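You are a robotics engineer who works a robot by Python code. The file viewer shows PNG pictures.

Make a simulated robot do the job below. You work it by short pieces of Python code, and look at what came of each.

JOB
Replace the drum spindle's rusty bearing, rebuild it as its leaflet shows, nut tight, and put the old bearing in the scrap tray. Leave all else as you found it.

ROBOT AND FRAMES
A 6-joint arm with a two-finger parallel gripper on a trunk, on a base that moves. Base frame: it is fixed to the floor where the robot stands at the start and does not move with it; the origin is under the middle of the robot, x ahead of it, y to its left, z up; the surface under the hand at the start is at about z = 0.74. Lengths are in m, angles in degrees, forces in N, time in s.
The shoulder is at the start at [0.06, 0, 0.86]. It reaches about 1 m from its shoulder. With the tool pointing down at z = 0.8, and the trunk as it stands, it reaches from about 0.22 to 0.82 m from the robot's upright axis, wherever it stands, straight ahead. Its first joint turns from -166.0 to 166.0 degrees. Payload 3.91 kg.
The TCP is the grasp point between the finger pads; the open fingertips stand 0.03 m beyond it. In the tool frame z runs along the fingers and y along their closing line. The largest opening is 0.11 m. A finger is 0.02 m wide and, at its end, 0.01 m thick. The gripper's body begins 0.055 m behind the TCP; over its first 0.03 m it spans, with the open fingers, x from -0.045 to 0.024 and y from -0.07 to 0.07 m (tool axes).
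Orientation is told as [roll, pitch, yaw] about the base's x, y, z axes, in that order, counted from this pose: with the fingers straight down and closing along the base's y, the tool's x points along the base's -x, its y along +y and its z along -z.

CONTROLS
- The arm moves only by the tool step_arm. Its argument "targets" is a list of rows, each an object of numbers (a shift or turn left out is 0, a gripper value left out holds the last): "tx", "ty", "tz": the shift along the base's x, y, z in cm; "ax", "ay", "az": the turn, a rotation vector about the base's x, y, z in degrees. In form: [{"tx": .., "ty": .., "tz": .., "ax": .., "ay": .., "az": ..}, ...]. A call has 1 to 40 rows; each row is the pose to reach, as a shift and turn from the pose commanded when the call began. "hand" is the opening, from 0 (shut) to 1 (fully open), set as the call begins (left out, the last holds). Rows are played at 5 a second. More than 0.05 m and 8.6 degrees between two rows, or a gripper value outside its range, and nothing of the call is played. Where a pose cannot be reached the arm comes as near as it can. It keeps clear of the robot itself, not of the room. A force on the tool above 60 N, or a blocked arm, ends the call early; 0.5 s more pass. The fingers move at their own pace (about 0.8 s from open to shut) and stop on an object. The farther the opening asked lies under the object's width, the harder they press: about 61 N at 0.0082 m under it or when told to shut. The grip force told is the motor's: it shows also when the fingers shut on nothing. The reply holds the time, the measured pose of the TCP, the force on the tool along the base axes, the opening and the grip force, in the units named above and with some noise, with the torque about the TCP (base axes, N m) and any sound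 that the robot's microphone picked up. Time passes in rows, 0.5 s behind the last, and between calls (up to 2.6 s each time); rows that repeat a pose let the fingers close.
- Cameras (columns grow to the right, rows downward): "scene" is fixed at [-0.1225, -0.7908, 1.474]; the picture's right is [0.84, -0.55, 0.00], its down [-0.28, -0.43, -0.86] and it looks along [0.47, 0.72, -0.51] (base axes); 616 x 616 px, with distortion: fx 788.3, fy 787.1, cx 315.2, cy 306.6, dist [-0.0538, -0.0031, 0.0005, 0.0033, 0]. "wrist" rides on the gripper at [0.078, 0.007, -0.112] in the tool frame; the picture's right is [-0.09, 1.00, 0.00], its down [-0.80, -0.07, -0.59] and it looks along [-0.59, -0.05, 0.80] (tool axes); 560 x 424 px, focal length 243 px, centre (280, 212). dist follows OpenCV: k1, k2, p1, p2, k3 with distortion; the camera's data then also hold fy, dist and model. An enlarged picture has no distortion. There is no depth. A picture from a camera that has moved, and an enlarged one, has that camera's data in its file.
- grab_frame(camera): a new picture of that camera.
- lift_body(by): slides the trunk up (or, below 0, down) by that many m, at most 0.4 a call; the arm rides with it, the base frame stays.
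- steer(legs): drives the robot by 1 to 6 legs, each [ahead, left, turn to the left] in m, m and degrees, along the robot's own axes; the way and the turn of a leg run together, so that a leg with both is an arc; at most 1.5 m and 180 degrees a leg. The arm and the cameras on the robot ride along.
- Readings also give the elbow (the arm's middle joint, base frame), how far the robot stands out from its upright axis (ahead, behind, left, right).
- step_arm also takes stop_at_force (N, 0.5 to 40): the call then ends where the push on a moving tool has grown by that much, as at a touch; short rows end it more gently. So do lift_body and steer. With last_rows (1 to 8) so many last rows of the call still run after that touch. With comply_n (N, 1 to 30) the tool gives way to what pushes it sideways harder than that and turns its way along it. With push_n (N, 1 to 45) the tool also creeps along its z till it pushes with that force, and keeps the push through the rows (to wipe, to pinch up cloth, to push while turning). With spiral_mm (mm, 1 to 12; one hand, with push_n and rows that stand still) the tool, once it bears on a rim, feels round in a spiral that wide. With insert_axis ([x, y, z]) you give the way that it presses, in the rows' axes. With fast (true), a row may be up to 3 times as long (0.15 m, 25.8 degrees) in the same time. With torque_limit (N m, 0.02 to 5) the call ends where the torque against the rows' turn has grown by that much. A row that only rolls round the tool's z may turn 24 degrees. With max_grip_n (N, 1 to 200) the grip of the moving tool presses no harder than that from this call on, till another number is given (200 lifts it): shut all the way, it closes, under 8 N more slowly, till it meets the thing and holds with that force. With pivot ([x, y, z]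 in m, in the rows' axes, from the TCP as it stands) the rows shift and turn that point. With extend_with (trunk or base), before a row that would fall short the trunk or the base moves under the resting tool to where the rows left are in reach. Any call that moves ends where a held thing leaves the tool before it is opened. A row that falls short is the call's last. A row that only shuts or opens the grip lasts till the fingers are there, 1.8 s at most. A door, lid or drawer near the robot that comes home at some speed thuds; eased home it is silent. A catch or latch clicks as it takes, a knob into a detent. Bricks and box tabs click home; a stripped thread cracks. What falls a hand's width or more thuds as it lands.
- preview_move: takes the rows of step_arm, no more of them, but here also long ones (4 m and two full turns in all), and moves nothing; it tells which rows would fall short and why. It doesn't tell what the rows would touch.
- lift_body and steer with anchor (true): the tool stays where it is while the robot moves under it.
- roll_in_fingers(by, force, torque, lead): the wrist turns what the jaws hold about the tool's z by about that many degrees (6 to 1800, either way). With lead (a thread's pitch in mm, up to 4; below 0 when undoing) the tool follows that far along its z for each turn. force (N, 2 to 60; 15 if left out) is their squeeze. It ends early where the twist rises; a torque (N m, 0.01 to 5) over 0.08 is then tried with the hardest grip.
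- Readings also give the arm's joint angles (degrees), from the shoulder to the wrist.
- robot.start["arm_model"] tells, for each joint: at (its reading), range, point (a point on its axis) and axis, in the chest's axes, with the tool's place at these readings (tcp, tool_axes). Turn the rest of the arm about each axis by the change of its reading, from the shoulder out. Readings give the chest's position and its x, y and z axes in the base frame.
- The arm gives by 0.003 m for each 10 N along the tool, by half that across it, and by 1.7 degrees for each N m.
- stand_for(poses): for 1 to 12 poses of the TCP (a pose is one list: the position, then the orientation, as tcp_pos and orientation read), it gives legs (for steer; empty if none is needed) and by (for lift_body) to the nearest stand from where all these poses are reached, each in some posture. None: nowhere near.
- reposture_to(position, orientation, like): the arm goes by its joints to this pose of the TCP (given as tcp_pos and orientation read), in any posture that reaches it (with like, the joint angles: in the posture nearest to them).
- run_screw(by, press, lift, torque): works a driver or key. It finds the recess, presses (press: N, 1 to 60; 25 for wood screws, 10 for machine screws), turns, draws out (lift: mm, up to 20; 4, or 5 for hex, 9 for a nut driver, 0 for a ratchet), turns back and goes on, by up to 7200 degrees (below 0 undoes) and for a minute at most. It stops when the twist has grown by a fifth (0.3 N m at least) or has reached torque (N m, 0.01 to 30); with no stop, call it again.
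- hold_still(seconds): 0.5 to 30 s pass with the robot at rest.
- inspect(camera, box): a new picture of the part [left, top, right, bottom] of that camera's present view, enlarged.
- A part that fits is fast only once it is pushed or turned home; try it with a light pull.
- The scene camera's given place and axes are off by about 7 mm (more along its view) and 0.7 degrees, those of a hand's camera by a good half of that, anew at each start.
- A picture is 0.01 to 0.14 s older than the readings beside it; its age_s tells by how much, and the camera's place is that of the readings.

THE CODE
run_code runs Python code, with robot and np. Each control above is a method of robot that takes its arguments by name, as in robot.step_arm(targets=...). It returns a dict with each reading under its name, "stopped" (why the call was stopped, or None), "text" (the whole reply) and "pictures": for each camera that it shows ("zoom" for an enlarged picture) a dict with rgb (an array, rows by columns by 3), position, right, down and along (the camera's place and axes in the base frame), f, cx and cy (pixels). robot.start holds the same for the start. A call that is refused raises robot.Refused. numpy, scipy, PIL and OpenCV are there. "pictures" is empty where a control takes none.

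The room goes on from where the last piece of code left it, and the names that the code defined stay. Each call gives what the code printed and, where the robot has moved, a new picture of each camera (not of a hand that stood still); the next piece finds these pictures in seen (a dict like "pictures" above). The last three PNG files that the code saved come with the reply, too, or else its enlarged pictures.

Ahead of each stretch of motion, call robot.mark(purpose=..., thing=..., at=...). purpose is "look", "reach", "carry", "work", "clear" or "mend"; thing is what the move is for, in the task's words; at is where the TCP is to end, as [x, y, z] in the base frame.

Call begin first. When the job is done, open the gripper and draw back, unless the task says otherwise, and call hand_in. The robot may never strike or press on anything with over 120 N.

Request:
begin()

```text
The code runs in /workdir/runs/start0.
time_s: 0.0
tcp_pos: [0.4488, 0.0442, 0.9759]
orientation: [0.0, 0.0, 0.0]
wrist_force: [-0.6, -0.3, 0.1]
wrist_torque: [0.02, -0.01, 0.0]
gripper_width: 0.1099
grip_force: 0.0
joint angles: [-15.9, 11.8, 0.0, 88.0, 0.0, 80.2, 15.9]
elbow: [0.0966, 0.0102, 1.2904]
trunk travel left (down, up): [-0.275, 0.265]
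robot x, y, heading: [0.0016, 0.0006, -0.1]
stands out: [0.494, 0.28, 0.28, 0.28]
chest position: [-0.0002, -0.0007, 0.8593]
chest axes: [[1.0, 0.0, -0.0005], [0.0, 1.0, -0.0002], [0.0005, 0.0002, 1.0]]
at 0 s; pictures: scene, wrist
```

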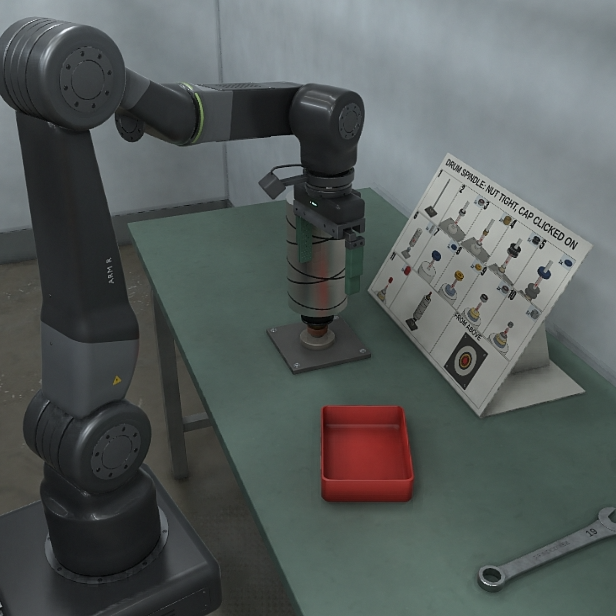

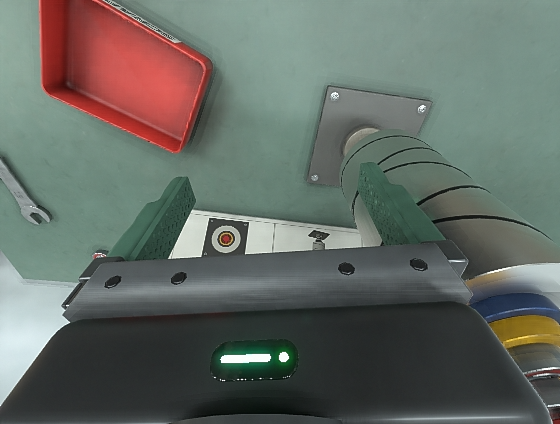

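```python
from PIL import Image
import json
print({k:v for k,v in robot.start.items() if k not in('pictures','text')})
def save(p,name,scale=1):
    im=Image.fromarray(np.asarray(p['rgb']).astype(np.uint8))
    if scale!=1: im=im.resize((int(im.width*scale),int(im.height*scale)),Image.LANCZOS)
    im.save(name)
r=robot.inspect(camera='scene',box=[360,140,600,420]); save(r['pictures']['zoom'],'a.png')
print({k:v for k,v in r['pictures']['zoom'].items() if k!='rgb'}, r['pictures']['zoom']['rgb'].shape)
r=robot.inspect(camera='scene',box=[230,160,430,380]); save(r['pictures']['zoom'],'b.png')
```

```text
{'stopped': None, 'time_s': 0.0, 'tcp_pos': [0.4488, 0.0442, 0.9759], 'orientation': [0.0, 0.0, 0.0], 'wrist_force': [-0.6, -0.3, 0.1], 'wrist_torque': [0.02, -0.01, 0.0], 'gripper_width': 0.1099, 'grip_force': 0.0, 'joint angles': [-15.9, 11.8, 0.0, 88.0, 0.0, 80.2, 15.9], 'elbow': [0.0966, 0.0102, 1.2904], 'trunk travel left (down, up)': [-0.275, 0.265], 'robot x, y, heading': [0.0016, 0.0006, -0.1], 'stands out': [0.494, 0.28, 0.28, 0.28], 'chest position': [-0.0002, -0.0007, 0.8593], 'chest axes': [[1.0, 0.0, -0.0005], [0.0, 1.0, -0.0002], [0.0005, 0.0002, 1.0]], 'arm_model': {'at': [-15.9, 11.78, 0.0, 87.99, 0.0, 80.23, 15.9], 'range': [[-164.0, 164.0], [-84.0, 118.0], [0.0, 0.0], [2.0, 152.0], [-164.0, 164.0], [-115.0, 115.0], [-172.0, 172.0]], 'point': [[0.0597, -0.0001, -0.1799], [0.0596, -0.0002, 0.0001], [0.0849, 0.007, 0.1264], [0.0968, 0.0104, 0.4313], [0.1978, 0.0392, 0.3625], [0.4477, 0.0427, 0.3211], [0.4477, 0.0427, 0.2511]], 'axis': [[0.0005, 0.0002, -1.0], [-0.274, 0.9617, 0.0001], [0.0, 0.0, 0.0], [-0.274, 0.9617, 0.0001], [0.9479, 0.27, -0.1692], [-0.274, 0.9617, 0.0], [0.0005, 0.0001, -1.0]], 'slides': [False, False, False, False, False, False, False],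 'tcp': [0.4478, 0.0427, 0.1161], 'tool_axes': [[-1.0, 0.0, -0.0005], [0.0, 1.0, 0.0001], [0.0005, 0.0001, -1.0]]}}
{'position': array([-0.1225, -0.7908,  1.474 ]), 'right': array([ 0.8352, -0.55  ,  0.    ]), 'down': array([-0.2824, -0.4289, -0.8581]), 'along': array([ 0.4719,  0.7166, -0.5136]), 'f': 1719.9, 'cx': -53.4, 'cy': 366.9, 'age_s': 0.071} (616, 616, 3)
at 0 s; pictures: a.png, b.png
```

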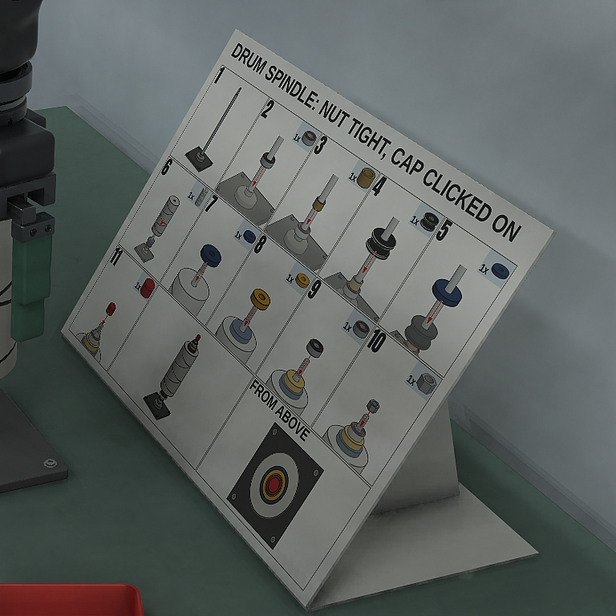

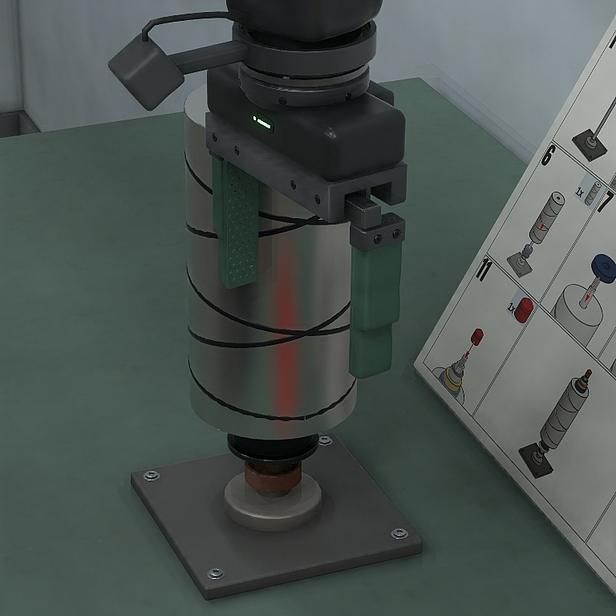

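```python
r=robot.inspect(camera='scene',box=[415,160,515,260]); save(r['pictures']['zoom'],'a.png',1.5)
r=robot.inspect(camera='scene',box=[480,200,580,300]); save(r['pictures']['zoom'],'b.png',1.5)
r=robot.inspect(camera='scene',box=[370,210,470,310]); save(r['pictures']['zoom'],'c.png',1.5)
```

```text
at 0 s; pictures: a.png, b.png, c.png
```

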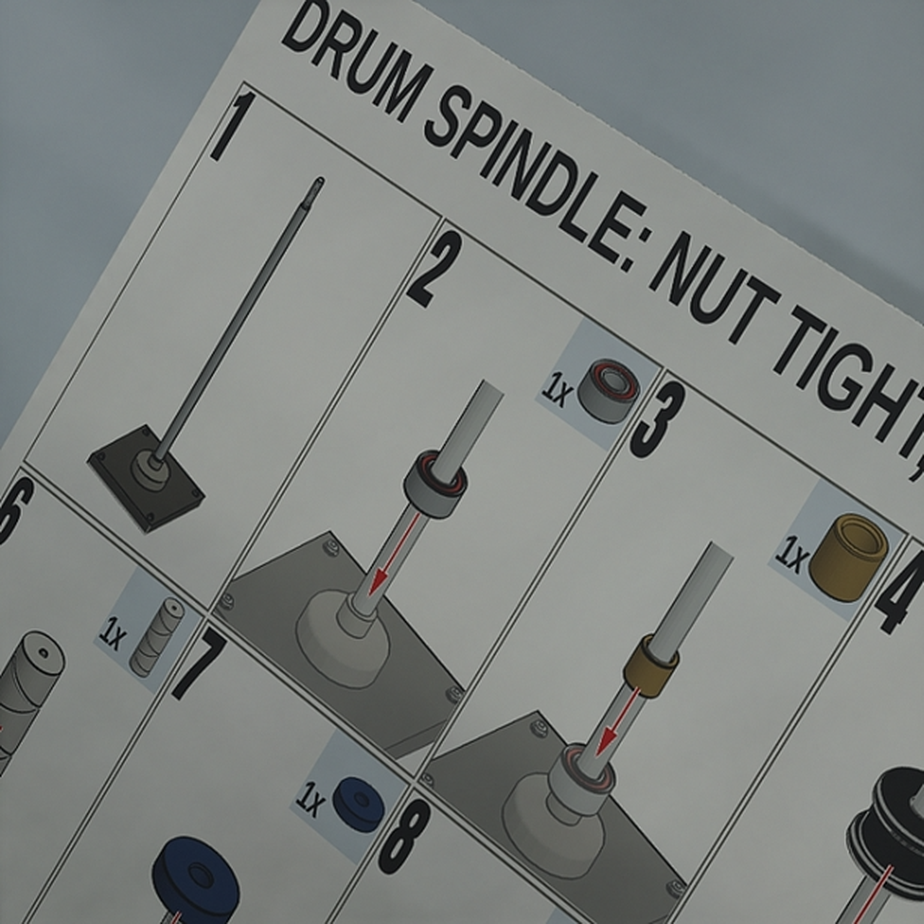

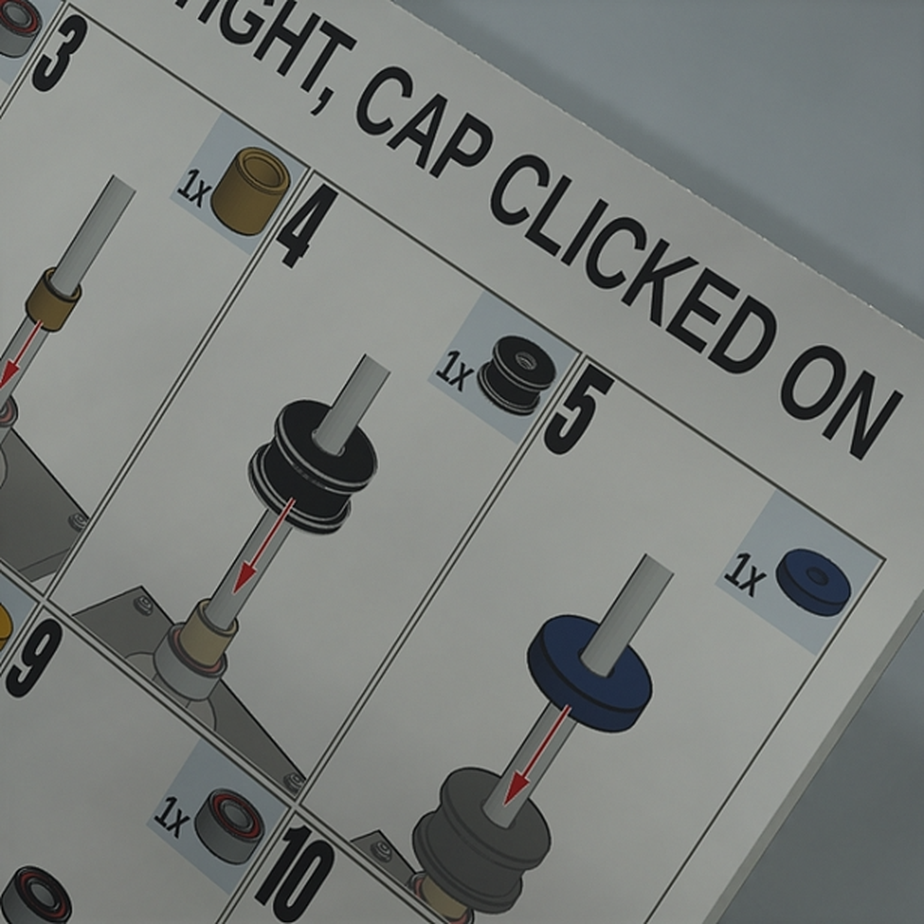

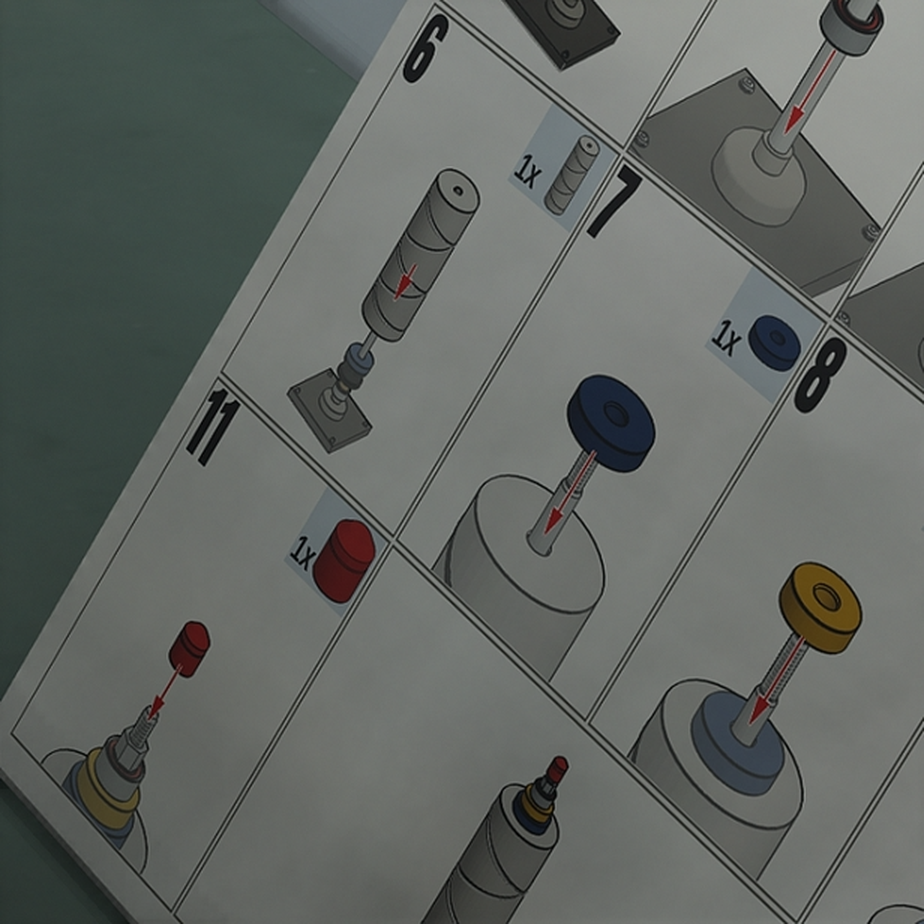

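```python
r=robot.inspect(camera='scene',box=[440,260,540,360]); save(r['pictures']['zoom'],'a.png',1.5)
r=robot.inspect(camera='scene',box=[270,280,370,380]); save(r['pictures']['zoom'],'b.png',1.5)
r=robot.inspect(camera='wrist',box=[420,220,560,424]); save(r['pictures']['zoom'],'c.png',1.5)
```

```text
at 0 s; pictures: a.png, b.png, c.png
```

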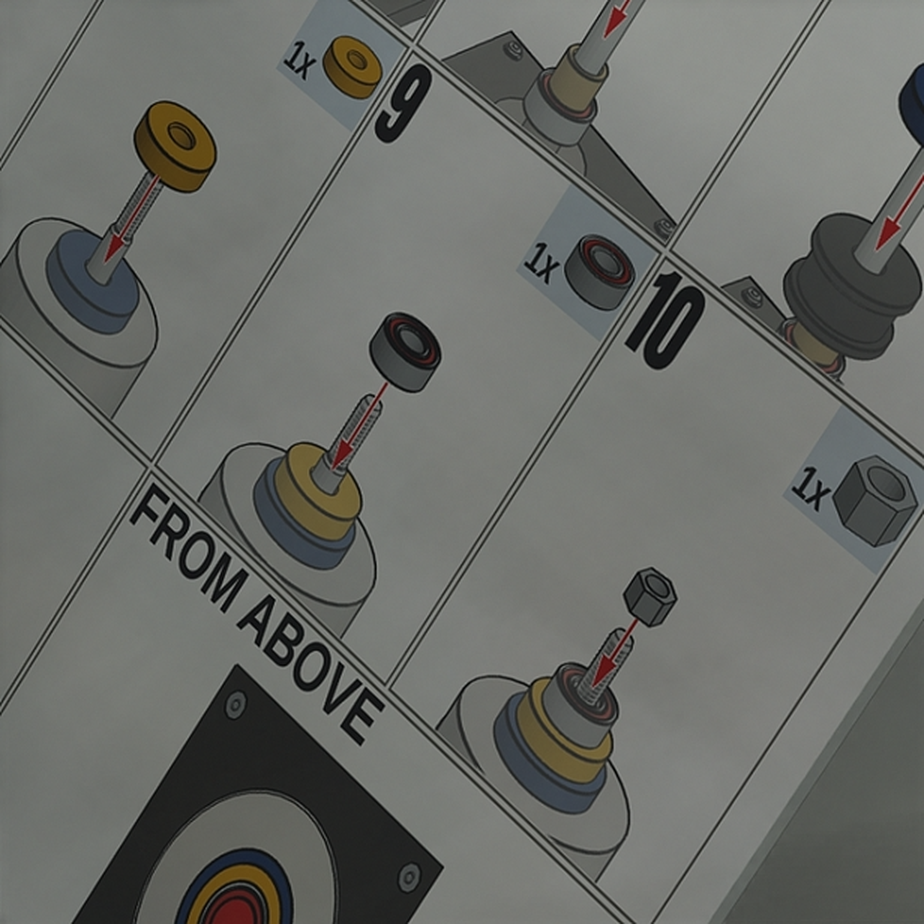

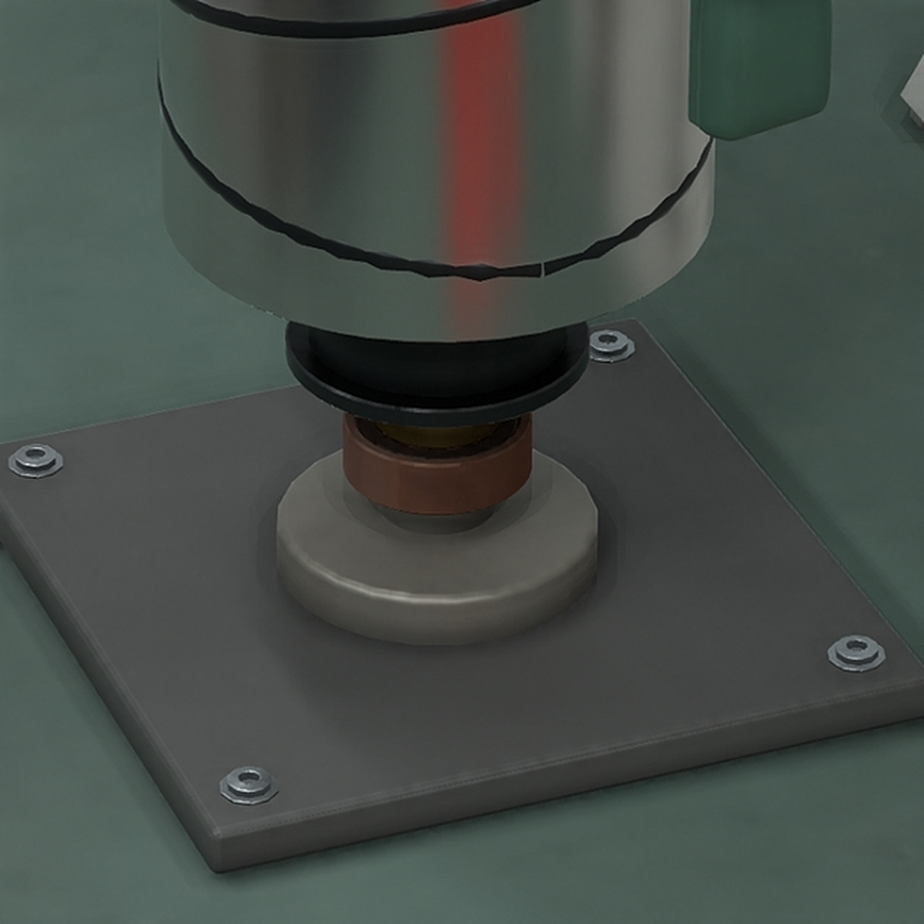

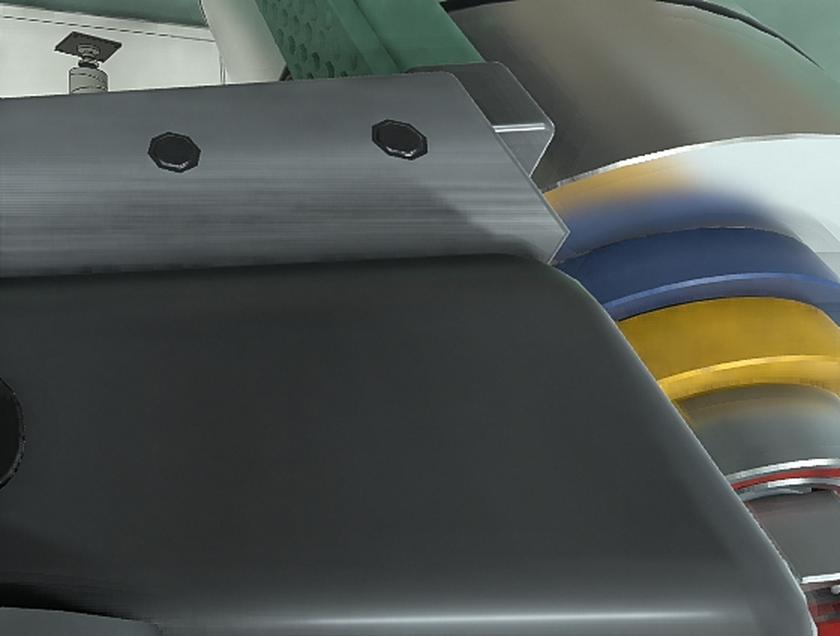

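```python
r=robot.inspect(camera='wrist',box=[0,140,160,300]); save(r['pictures']['zoom'],'a.png',1.5)
r=robot.inspect(camera='scene',box=[456,456,616,616]); save(r['pictures']['zoom'],'b.png',1.5)
r=robot.inspect(camera='wrist',box=[20,0,230,170]); save(r['pictures']['zoom'],'c.png',1.5)
for k,p in robot.start['pictures'].items(): print(k,{a:b for a,b in p.items() if a!='rgb'})
```

```text
scene {'position': array([-0.1225, -0.7908,  1.474 ]), 'right': array([ 0.8352, -0.55  ,  0.    ]), 'down': array([-0.2824, -0.4289, -0.8581]), 'along': array([ 0.4719,  0.7166, -0.5136]), 'f': 788.3, 'cx': 315.2, 'cy': 306.6, 'fy': 787.1, 'dist': array([-0.0538, -0.0031,  0.0005,  0.0033,  0.    ]), 'model': 'radial', 'age_s': 0.071}
wrist {'position': array([0.3712, 0.0492, 1.0871]), 'right': array([0.0879, 0.9961, 0.    ]), 'down': array([ 0.8018, -0.0709,  0.5934]), 'along': array([ 0.591 , -0.0522, -0.8049]), 'f': 242.9, 'cx': 280.0, 'cy': 212.0, 'age_s': 0.066}
at 0 s; pictures: a.png, b.png, c.png
```

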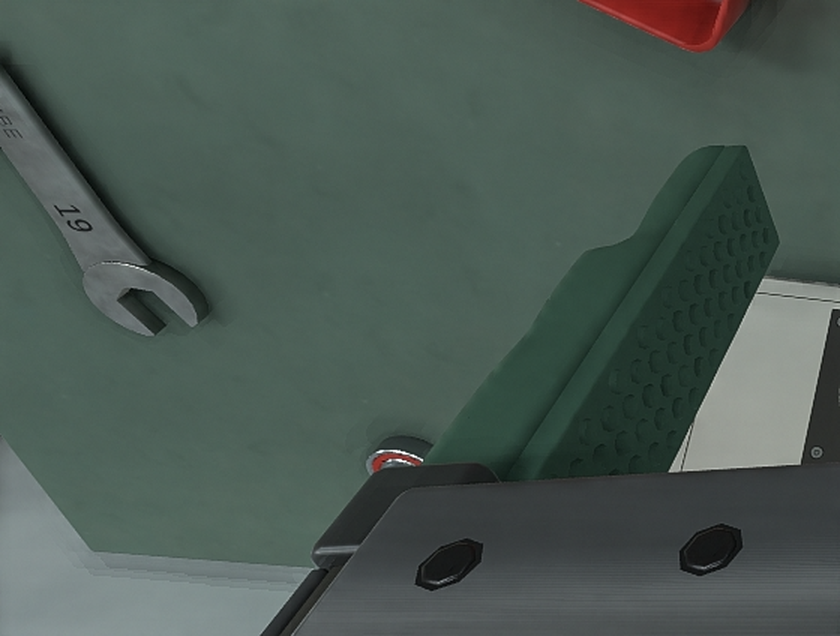

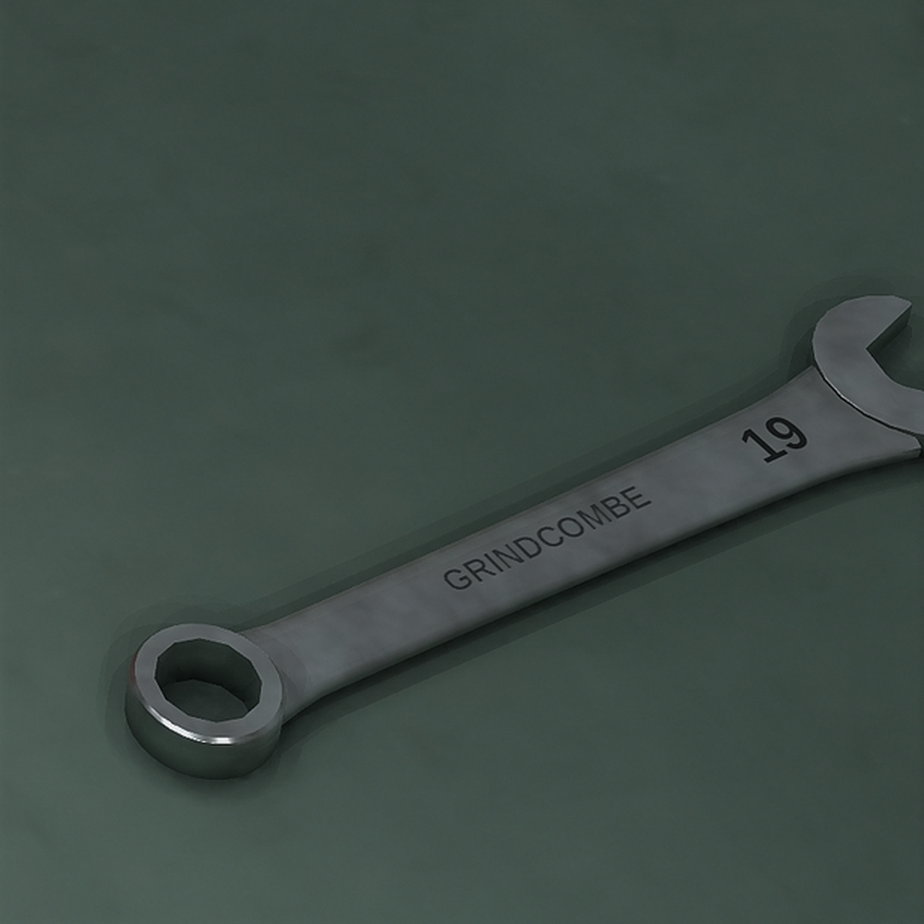

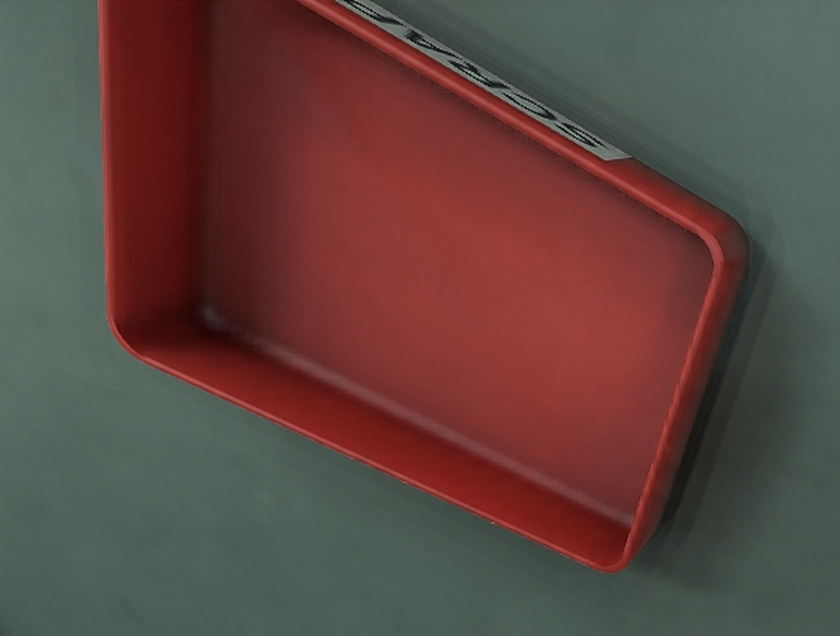

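```python
import cv2
from scipy.spatial.transform import Rotation as Rot
from scipy.optimize import least_squares
np.set_printoptions(precision=4,suppress=True,linewidth=160)
def ray(p,u,v):
    fy=p.get('fy',p['f'])
    if 'dist' in p:
        K=np.array([[p['f'],0,p['cx']],[0,fy,p['cy']],[0,0,1.]])
        x,y=cv2.undistortPoints(np.array([[[u,v]]],float),K,np.array(p['dist'],float))[0,0]
    else: x,y=(u-p['cx'])/p['f'],(v-p['cy'])/fy
    d=np.array(p['along'])+x*np.array(p['right'])+y*np.array(p['down'])
    return np.array(p['position'],float),d/np.linalg.norm(d)
def onz(p,u,v,z):
    o,d=ray(p,u,v); return o+d*(z-o[2])/d[2]
def proj(p,X):
    X=np.atleast_2d(X)-np.array(p['position'])
    z=X@np.array(p['along']); x=X@np.array(p['right'])/z; y=X@np.array(p['down'])/z
    if 'dist' in p:
        k1,k2,p1,p2,k3=p['dist']; r2=x*x+y*y; s=1+k1*r2+k2*r2**2+k3*r2**3
        x,y=x*s+2*p1*x*y+p2*(r2+2*x*x), y*s+p1*(r2+2*y*y)+2*p2*x*y
    return np.stack([p['f']*x+p['cx'],p.get('fy',p['f'])*y+p['cy']],-1)
def tri(obs):
    A=np.zeros((3,3));b=np.zeros(3)
    for p,u,v in obs:
        o,d=ray(p,u,v);M=np.eye(3)-np.outer(d,d);A+=M;b+=M@o
    X=np.linalg.solve(A,b)
    return X,[np.round(proj(p,X)[0]-[u,v],1) for p,u,v in obs]
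S0=robot.start['pictures']['scene'];W0=robot.start['pictures']['wrist']
def zoom(cam,box,name=None,scale=1):
    p=robot.inspect(camera=cam,box=box)['pictures']['zoom']
    if name: save(p,name,scale)
    return p
zs0=zoom('scene',[260,280,380,400],'a.png',1.5)
zw0=zoom('wrist',[290,70,450,200],'b.png',1.5)
print({a:b for a,b in zw0.items() if a!='rgb'})
for n,(u,v) in dict(ring=(491,576),open=(610,518),tray1=(322,407),tray2=(403,407),tray3=(413,480),tray4=(321,480)).items():
    print(n,onz(S0,u,v,0.75 if 'tray' not in n else 0.78))
print('bearing',onz(W0,100,256,0.75), 'open',onz(W0,37,215,0.745))
for n,(u,v) in dict(a=(128,222),b=(370,188),c=(300,612),leaf1=(368,291),leaf2=(481,417),leaf3=(585,391)).items(): print(n,onz(S0,u,v,0.74))
```

```text
{'position': array([0.3712, 0.0492, 1.0871]), 'right': array([0.0879, 0.9961, 0.    ]), 'down': array([ 0.8018, -0.0709,  0.5934]), 'along': array([ 0.591 , -0.0522, -0.8049]), 'f': 792.1, 'cx': -13.5, 'cy': 463.1, 'age_s': 0.066}
ring [ 0.38   -0.3923  0.75  ]
open [ 0.5665 -0.4092  0.75  ]
tray1 [ 0.3709 -0.0589  0.78  ]
tray2 [ 0.4665 -0.1219  0.78  ]
tray3 [ 0.3841 -0.2443  0.78  ]
tray4 [ 0.2877 -0.1808  0.78  ]
bearing [ 0.6956 -0.339   0.75  ] open [ 0.5912 -0.401   0.745 ]
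a [0.4057 0.7692 0.74  ]
b [0.9715 0.6291 0.74  ]
c [ 0.1755 -0.3069  0.74  ]
leaf1 [0.6659 0.2265 0.74  ]
leaf2 [ 0.5813 -0.1651  0.74  ]
leaf3 [ 0.7597 -0.2075  0.74  ]
at 0 s; pictures: a.png, b.png
```

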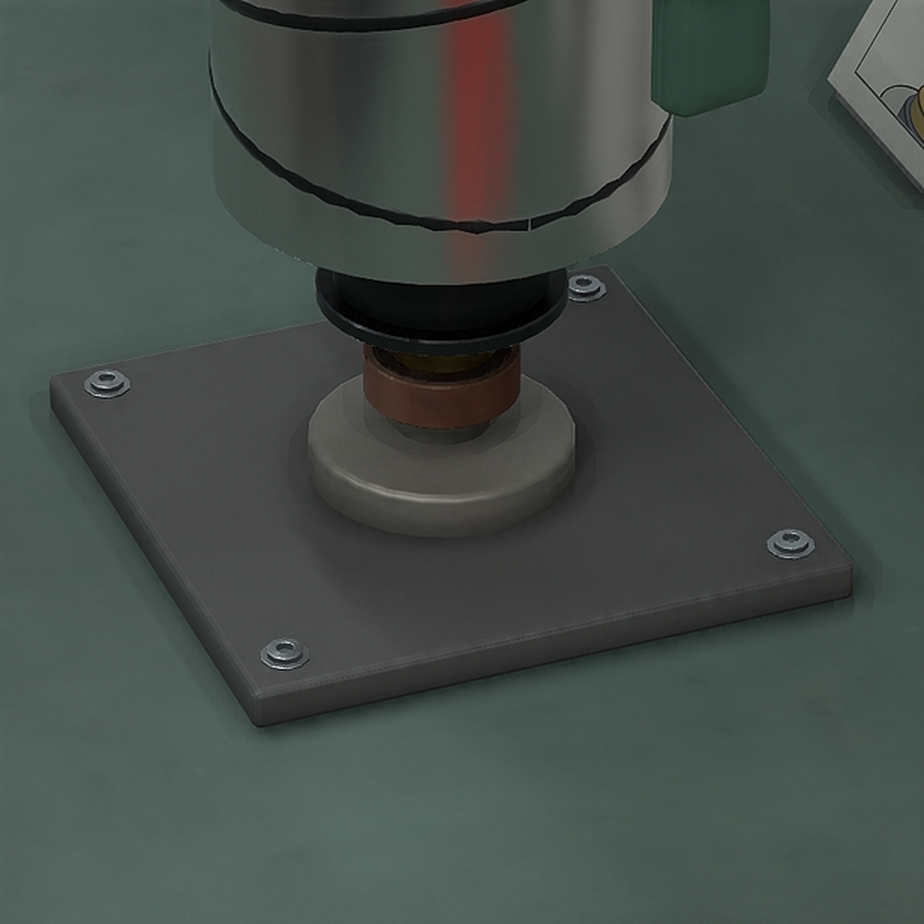

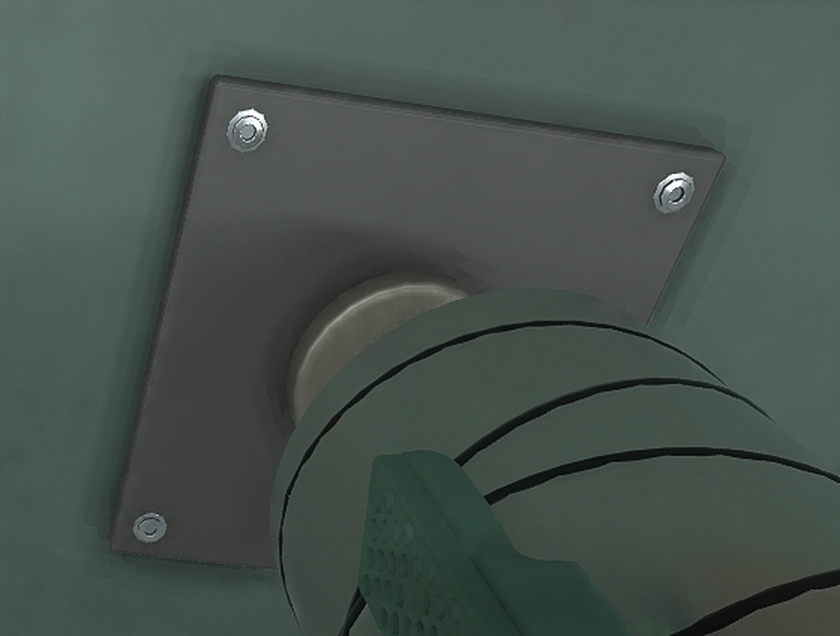

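```python
s=1.5
pts={}
for n,a,b in [('A',(107,377),(677,194)),('C',(791,538),(149,527)),('D',(284,647),(247,132))]:
    X,res=tri([(zs0,a[0]/s,a[1]/s),(zw0,b[0]/s,b[1]/s)]);print(n,X,res);pts[n]=X
    print('  scene',onz(zs0,a[0]/s,a[1]/s,0.756),'wrist',onz(zw0,b[0]/s,b[1]/s,0.756))
print('B',onz(zs0,584/s,281/s,0.756))
c=(pts['A']+pts['C'])/2;print(c)
for z in np.arange(0.74,1.16,0.02): print(round(z,2),proj(S0,[c[0],c[1],z]),proj(zs0,[c[0],c[1],z])*s, proj(W0,[c[0],c[1],z]))
```

```text
A [0.4786 0.2533 0.7069] [array([8. , 0.4]), array([ 4.8, -6.1])]
  scene [0.4379 0.1879 0.756 ] wrist [0.4668 0.2257 0.756 ]
C [0.5628 0.0914 0.7255] [array([ 18.9, -10.3]), array([  3.2, -14.1])]
  scene [0.5263 0.0539 0.756 ] wrist [0.5539 0.0863 0.756 ]
D [0.4456 0.1202 0.7208] [array([12.2, -1.3]), array([ 4.6, -9.7])]
  scene [0.4154 0.079  0.756 ] wrist [0.4417 0.1118 0.756 ]
B [0.5487 0.1632 0.756 ]
[0.5207 0.1724 0.7162]
0.74 [[319.504  326.7481]] [[458.5897 359.7139]] [[371.3216 148.2681]]
0.76 [[319.5353 316.9709]] [[458.8392 284.5142]] [[375.5799 153.6465]]
0.78 [[319.5678 307.0447]] [[459.0925 208.1702]] [[380.2548 159.551 ]]
0.8 [[319.6016 296.9667]] [[459.3496 130.6558]] [[385.4105 166.0628]]
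0.82 [[319.6367 286.7339]] [[459.6107  51.9437]] [[391.1252 173.2807]]
0.84 [[319.6732 276.3433]] [[459.8759 -27.9941]] [[397.4951 181.3261]]
0.86 [[319.7111 265.7918]] [[ 460.1452 -109.1863]] [[404.6396 190.3499]]
0.88 [[319.7504 255.0762]] [[ 460.4188 -191.6627]] [[412.7093 200.5422]]
0.9 [[319.7912 244.1934]] [[ 460.6968 -275.4541]] [[421.8962 212.1456]]
0.92 [[319.8336 233.1402]] [[ 460.9792 -360.5921]] [[432.4497 225.475 ]]
0.94 [[319.8777 221.9131]] [[ 461.2662 -447.1095]] [[444.6992 240.9465]]
0.96 [[319.9234 210.5089]] [[ 461.5579 -535.0401]] [[459.0891 259.1215]]
0.98 [[319.9709 198.9241]] [[ 461.8544 -624.4187]] [[476.2343 280.7765]]
1.0 [[320.0202 187.1553]] [[ 462.1558 -715.2815]] [[497.0099 307.0167]]
1.02 [[320.0714 175.1989]] [[ 462.4623 -807.6658]] [[522.7055 339.4711]]
1.04 [[320.1245 163.0514]] [[ 462.774  -901.6099]] [[555.3034 380.6433]]
1.06 [[320.1797 150.7092]] [[ 463.0909 -997.1539]] [[598.0163 434.5913]]
1.08 [[320.237  138.1686]] [[  463.4133 -1094.3389]] [[656.4168 508.3532]]
1.1 [[320.2965 125.4258]] [[  463.7413 -1193.2076]] [[741.0918 615.3005]]
1.12 [[320.3583 112.4773]] [[  464.075  -1293.8041]] [[874.9187 784.3286]]
1.14 [[320.4224  99.3192]] [[  464.4146 -1396.174 ]] [[1118.1962 1091.5964]]
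at 0 s; pictures: none, as the robot has not moved
```

```python
from PIL import ImageDraw
R0=np.diag([-1.,1,-1])
def Rof(o): return Rot.from_euler('xyz',o,degrees=True).as_matrix()@R0
def oof(R): return Rot.from_matrix(R@R0.T).as_euler('xyz',degrees=True)
def overlay(p,P,name,scale=1.5,lines=None,col='yellow'):
    im=Image.fromarray(np.asarray(p['rgb']).astype(np.uint8)); im=im.resize((int(im.width*scale),int(im.height*scale)),Image.LANCZOS)
    d=ImageDraw.Draw(im)
    if P is not None and len(P):
        for u,v in proj(p,P)*scale: d.line([u-4,v,u+4,v],fill=col);d.line([u,v-4,u,v+4],fill=col)
    for L in (lines or []):
        d.line([tuple(x) for x in proj(p,L)*scale],fill='cyan')
    im.save(name)
t0=np.array(robot.start['tcp_pos']);Rs=Rof(robot.start['orientation'])
F=np.array([[sx*0.01,sy*(0.055+t),0.03] for sx in(-1,1) for sy in(-1,1) for t in (0,0.01)]+[[sx,sy*0.055,-0.055] for sx in (-0.024,0.024) for sy in (-1,1)]+[[0.078,0.007,-0.112]])
Fw=t0+F@Rs.T
zs1=zoom('scene',[250,160,390,300]);overlay(zs1,Fw,'a.png')
zw1=zoom('wrist',[140,120,420,330]);overlay(zw1,Fw[:-1],'b.png',2)
print(proj(zs1,Fw)*1.5); print(proj(zw1,Fw[:-1])*2)
```

```text
[[696.152  753.698 ]
 [723.8364 772.5435]
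 [413.7534 561.4616]
 [389.9352 545.2479]
 [619.4453 778.5661]
 [646.8647 797.7389]
 [339.9271 583.1142]
 [316.3665 566.6395]
 [762.0694 373.2755]
 [466.0103 200.9863]
 [570.5461 427.5826]
 [281.9548 248.0104]
 [175.476  120.5777]]
[[ 259.9393  318.424 ]
 [ 203.6368  322.6629]
 [ 903.0944  270.0031]
 [ 963.8198  265.4313]
 [ 226.4151  214.9973]
 [ 165.992   219.898 ]
 [ 918.6425  158.8528]
 [ 984.1919  153.5362]
 [ 104.5059  841.225 ]
 [1115.715   793.6784]
 [-108.1243  540.4602]
 [1272.7207  451.5183]]
at 0 s; pictures: a.png, b.png
```

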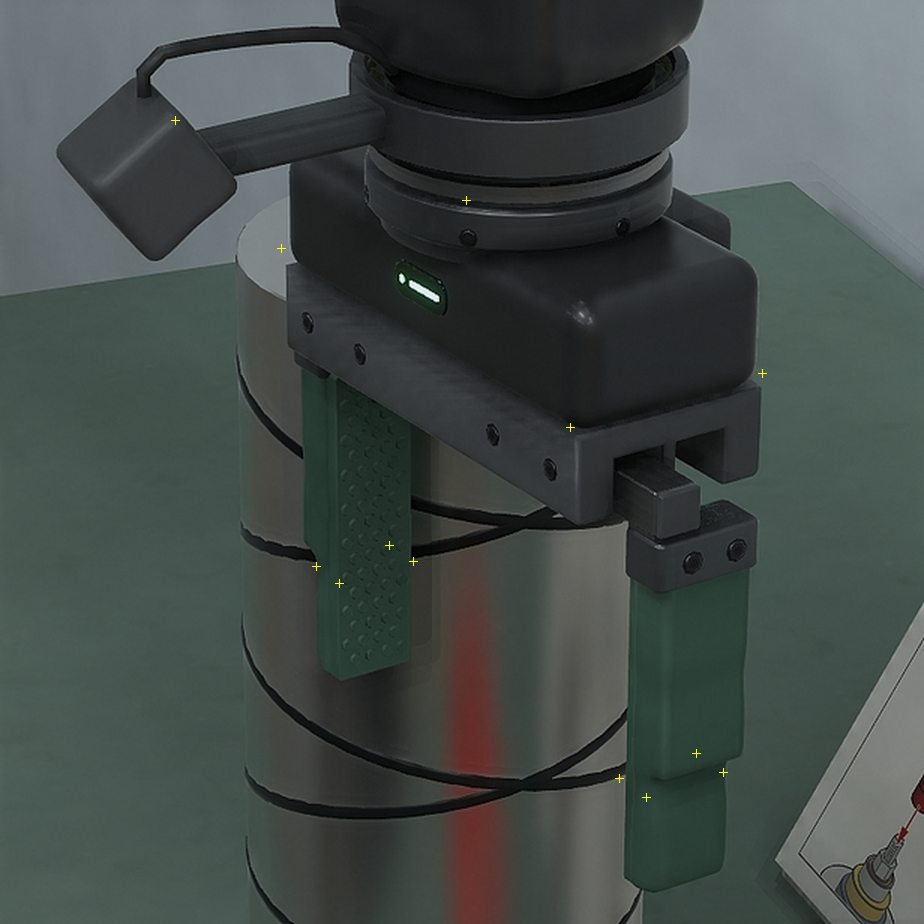

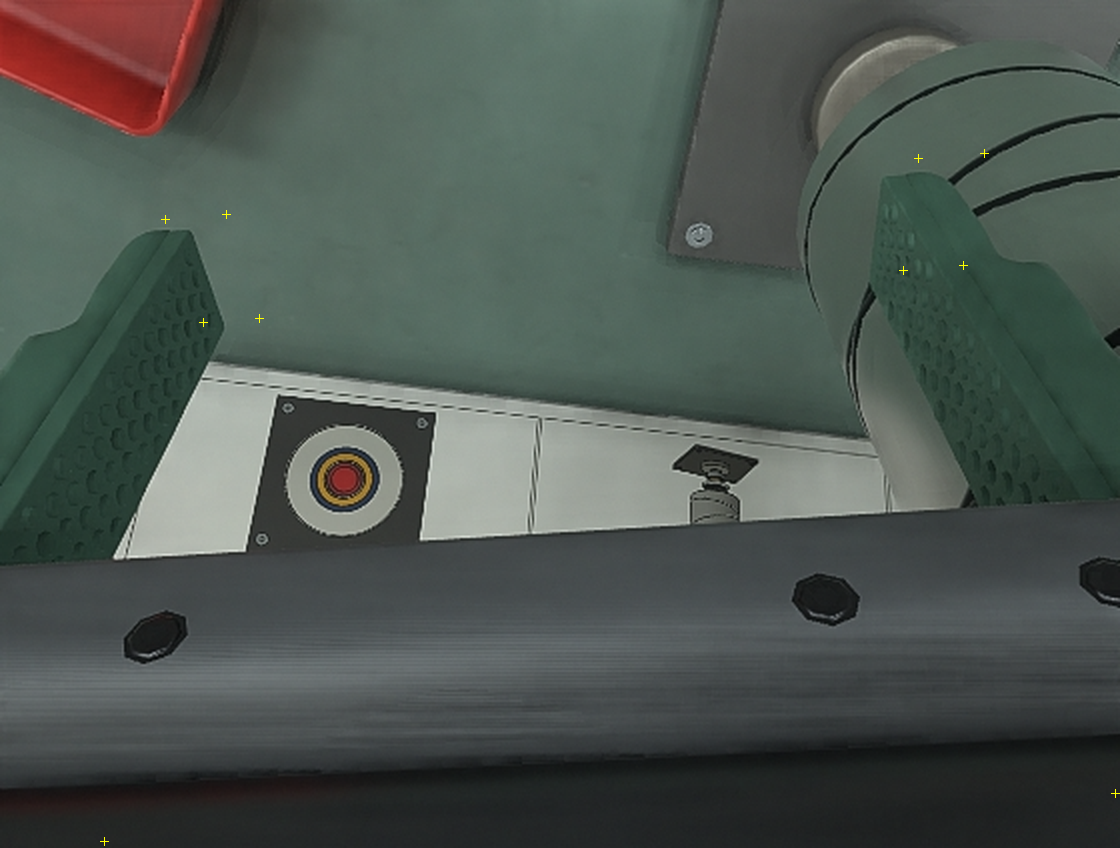

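```python
for i in range(4):
    r=robot.grab_frame(camera='wrist'); print({k:v for k,v in r.items() if k not in('pictures',)}, r['pictures']['wrist']['position'], r['pictures']['wrist']['along'])
r=robot.preview_move(targets=[dict(tz=20)]);print(r)
```

```text
{'stopped': None, 'text': 'taken', 'taken': ''} [0.3712 0.0492 1.0871] [ 0.591  -0.0522 -0.8049]
{'stopped': None, 'text': 'taken', 'taken': ''} [0.3712 0.0492 1.0871] [ 0.591  -0.0522 -0.8049]
{'stopped': None, 'text': 'taken', 'taken': ''} [0.3712 0.0492 1.0871] [ 0.591  -0.0522 -0.8049]
{'stopped': None, 'text': 'taken', 'taken': ''} [0.3712 0.0492 1.0871] [ 0.591  -0.0522 -0.8049]
{'stopped': None, 'text': 'every row is in reach', 'every row is in reach': '', 'pictures': {}}
at 0 s; pictures: scene, wrist
```

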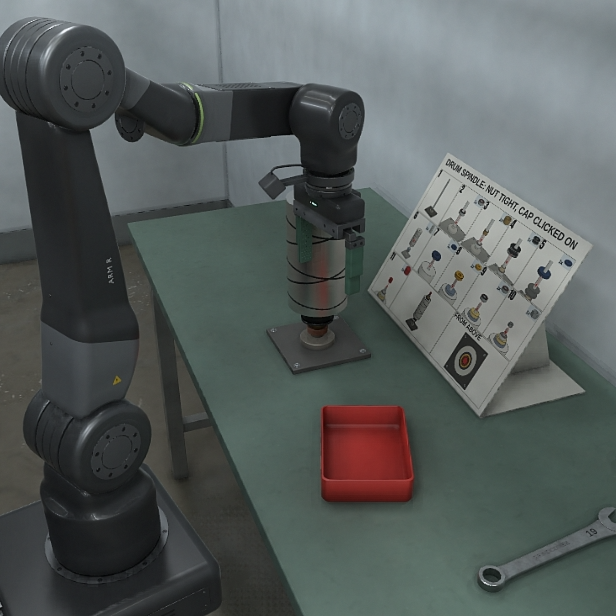

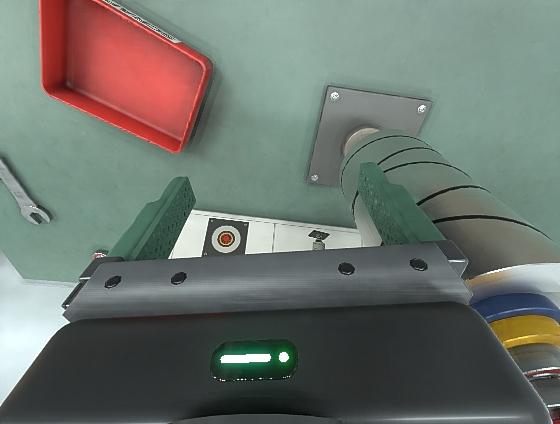

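```python
AM=robot.start['arm_model'];Q0=np.array(AM['at']);PT=np.array(AM['point']);AX=np.array(AM['axis']);RG=np.array(AM['range'])
CH=np.array([0,0,0.8593])
def fk(q,ch=None,links=False):
    ch=CH if ch is None else ch
    R=np.eye(3);t=np.zeros(3);L=[]
    for i in range(7):
        if i==2: L.append(R@PT[i]+t+ch); continue
        a=AX[i]/np.linalg.norm(AX[i]);Ri=Rot.from_rotvec(a*np.radians(q[i]-Q0[i])).as_matrix()
        L.append(R@PT[i]+t+ch)
        t=t+R@(PT[i]-Ri@PT[i]);R=R@Ri
    p=R@np.array(AM['tcp'])+t+ch;Rt=R@np.array(AM['tool_axes']).T
    return (p,Rt,np.array(L)) if links else (p,Rt)
IDX=[0,1,3,4,5,6]
def ik(p,R,q0,ch=None,lim=True):
    def f(x):
        q=np.zeros(7);q[IDX]=x;pp,RR=fk(q,ch)
        return np.r_[(pp-p)*100,Rot.from_matrix(RR@R.T).as_rotvec()*20]
    x0=np.array(q0,float)[IDX]
    if lim: s=least_squares(f,np.clip(x0,RG[IDX,0]+.01,RG[IDX,1]-.01),bounds=(RG[IDX,0],RG[IDX,1]))
    else: s=least_squares(f,x0)
    q=np.zeros(7);q[IDX]=s.x;return q,np.linalg.norm(s.fun)
def Rside(head,th):
    # fingers point along heading 'head' (deg), th below horizontal, camera on top
    h=np.array([np.cos(np.radians(head)),np.sin(np.radians(head)),0]);c,s=np.cos(np.radians(th)),np.sin(np.radians(th))
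    z=c*h+np.array([0,0,-s]);x=s*h+np.array([0,0,c]);return np.stack([x,np.cross(z,x),z],1)
print(oof(Rside(180,90)),oof(Rside(-90,90)))
ax=np.array([0.51,0.16])
for head in (-120,-90,-70,-50,-30,60,90,110):
    print('head',head)
    q=Q0.copy()
    q,e=ik(np.r_[ax,1.12],Rside(180,90),q)
    hh=head if head>0 else head+360
    for h in np.linspace(180,hh,8): q,e=ik(np.r_[ax,1.12],Rside(h,90),q,lim=False)
    print('  down',q.round(0),round(e,2))
    for th in np.linspace(90,35,6): q,e=ik(np.r_[ax,1.12],Rside(head,th),q,lim=False)
    for z in (1.28,1.12,1.0,0.9,0.785):
        R=Rside(head,35);q,e=ik(np.r_[ax,z]-0.02*R[:,2],R,q,lim=False);print('  ',z,q.round(0),round(e,2))
```

```text
[ 0.  0. -0.] [ 0.  0. 90.]
head -120
  down [-27.  22.   0.  53.   0. 105. -33.] 0.0
   1.28 [ -32.   56.    0.   -4.  -91.  152. -109.] 3.9
   1.12 [ -28.   84.    0.  -48. -117.  151. -140.] 0.0
   1.0 [ -28.  101.    0.  -67. -120.  150. -143.] 0.0
   0.9 [ -28.  113.    0.  -75. -115.  152. -137.] 0.0
   0.785 [ -29.  125.    0.  -79. -101.  155. -121.] 0.0
head -90
  down [-27.  22.   0.  53.   0. 105. -63.] 0.0
   1.28 [ -39.   48.    0.    6.  -76.  139. -107.] 0.0
   1.12 [-42.  35.   0.  53. -48. 124. -64.] 0.0
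   1.0 [-42.  37.   0.  68. -41. 112. -50.] 0.0
   0.9 [-43.  43.   0.  76. -38. 102. -41.] 0.0
   0.785 [-43.  52.   0.  81. -37.  91. -33.] 0.0
head -70
  down [-27.  22.   0.  53.   0. 105. -83.] 0.0
   1.28 [-44.  32.   0.  33. -63. 123. -99.] 0.0
   1.12 [-45.  27.   0.  66. -51. 109. -73.] 0.0
   1.0 [-46.  30.   0.  80. -48.  97. -58.] 0.0
   0.9 [-46.  36.   0.  88. -48.  88. -48.] 0.0
   0.785 [-45.  47.   0.  93. -49.  78. -36.] 0.0
head -50
  down [ -27.   22.    0.   53.    0.  105. -103.] 0.0
   1.28 [ -47.   22.    0.   48.  -58.  107. -104.] 0.0
   1.12 [-47.  18.   0.  78. -54.  92. -81.] 0.0
   1.0 [-47.  22.   0.  92. -55.  81. -66.] 0.0
   0.9 [-47.  30.   0. 101. -59.  73. -53.] 0.0
   0.785 [-46.  42.   0. 106. -65.  64. -36.] 0.0
head -30
  down [ -27.   22.    0.   53.    0.  105. -123.] 0.0
   1.28 [ -47.   12.    0.   59.  -53.   91. -113.] 0.0
   1.12 [-46.  10.   0.  87. -56.  75. -92.] 0.0
   1.0 [-45.  15.   0. 103. -62.  63. -74.] 0.0
   0.9 [-44.  23.   0. 112. -73.  55. -56.] 0.0
   0.785 [-41.  37.   0. 118. -90.  51. -31.] 0.0
head 60
  down [-27.  22.   0.  53.   0. 105. 147.] 0.0
   1.28 [ -8.   7.   0.  50.  40.  83. 138.] 0.0
   1.12 [ -7.   5.   0.  77.  45.  66. 121.] 0.0
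   1.0 [ -6.   9.   0.  91.  54.  55. 104.] 0.0
   0.9 [-4. 17.  0. 98. 65. 48. 85.] 0.0
   0.785 [ -2.  32.   0. 103.  82.  45.  58.] 0.0
head 90
  down [-27.  22.   0.  53.   0. 105. 117.] 0.0
   1.28 [ -1.  20.   0.  34.  60. 109. 122.] 0.0
   1.12 [ -2.  17.   0.  63.  55.  95. 100.] 0.0
   1.0 [-2. 21.  0. 77. 55. 84. 85.] 0.0
   0.9 [-1. 28.  0. 85. 57. 76. 72.] 0.0
   0.785 [-1. 40.  0. 89. 62. 68. 57.] 0.0
head 110
  down [-27.  22.   0.  53.   0. 105.  97.] 0.0
   1.28 [ -1.  29.   0.  20.  72. 125. 119.] 0.0
   1.12 [ -2.  25.   0.  52.  57. 112.  91.] 0.0
   1.0 [ -3.  29.   0.  66.  53. 101.  76.] 0.0
   0.9 [-3. 35.  0. 74. 52. 92. 65.] 0.0
   0.785 [-3. 45.  0. 79. 52. 83. 53.] 0.0
at 0 s; pictures: none, as the robot has not moved
```

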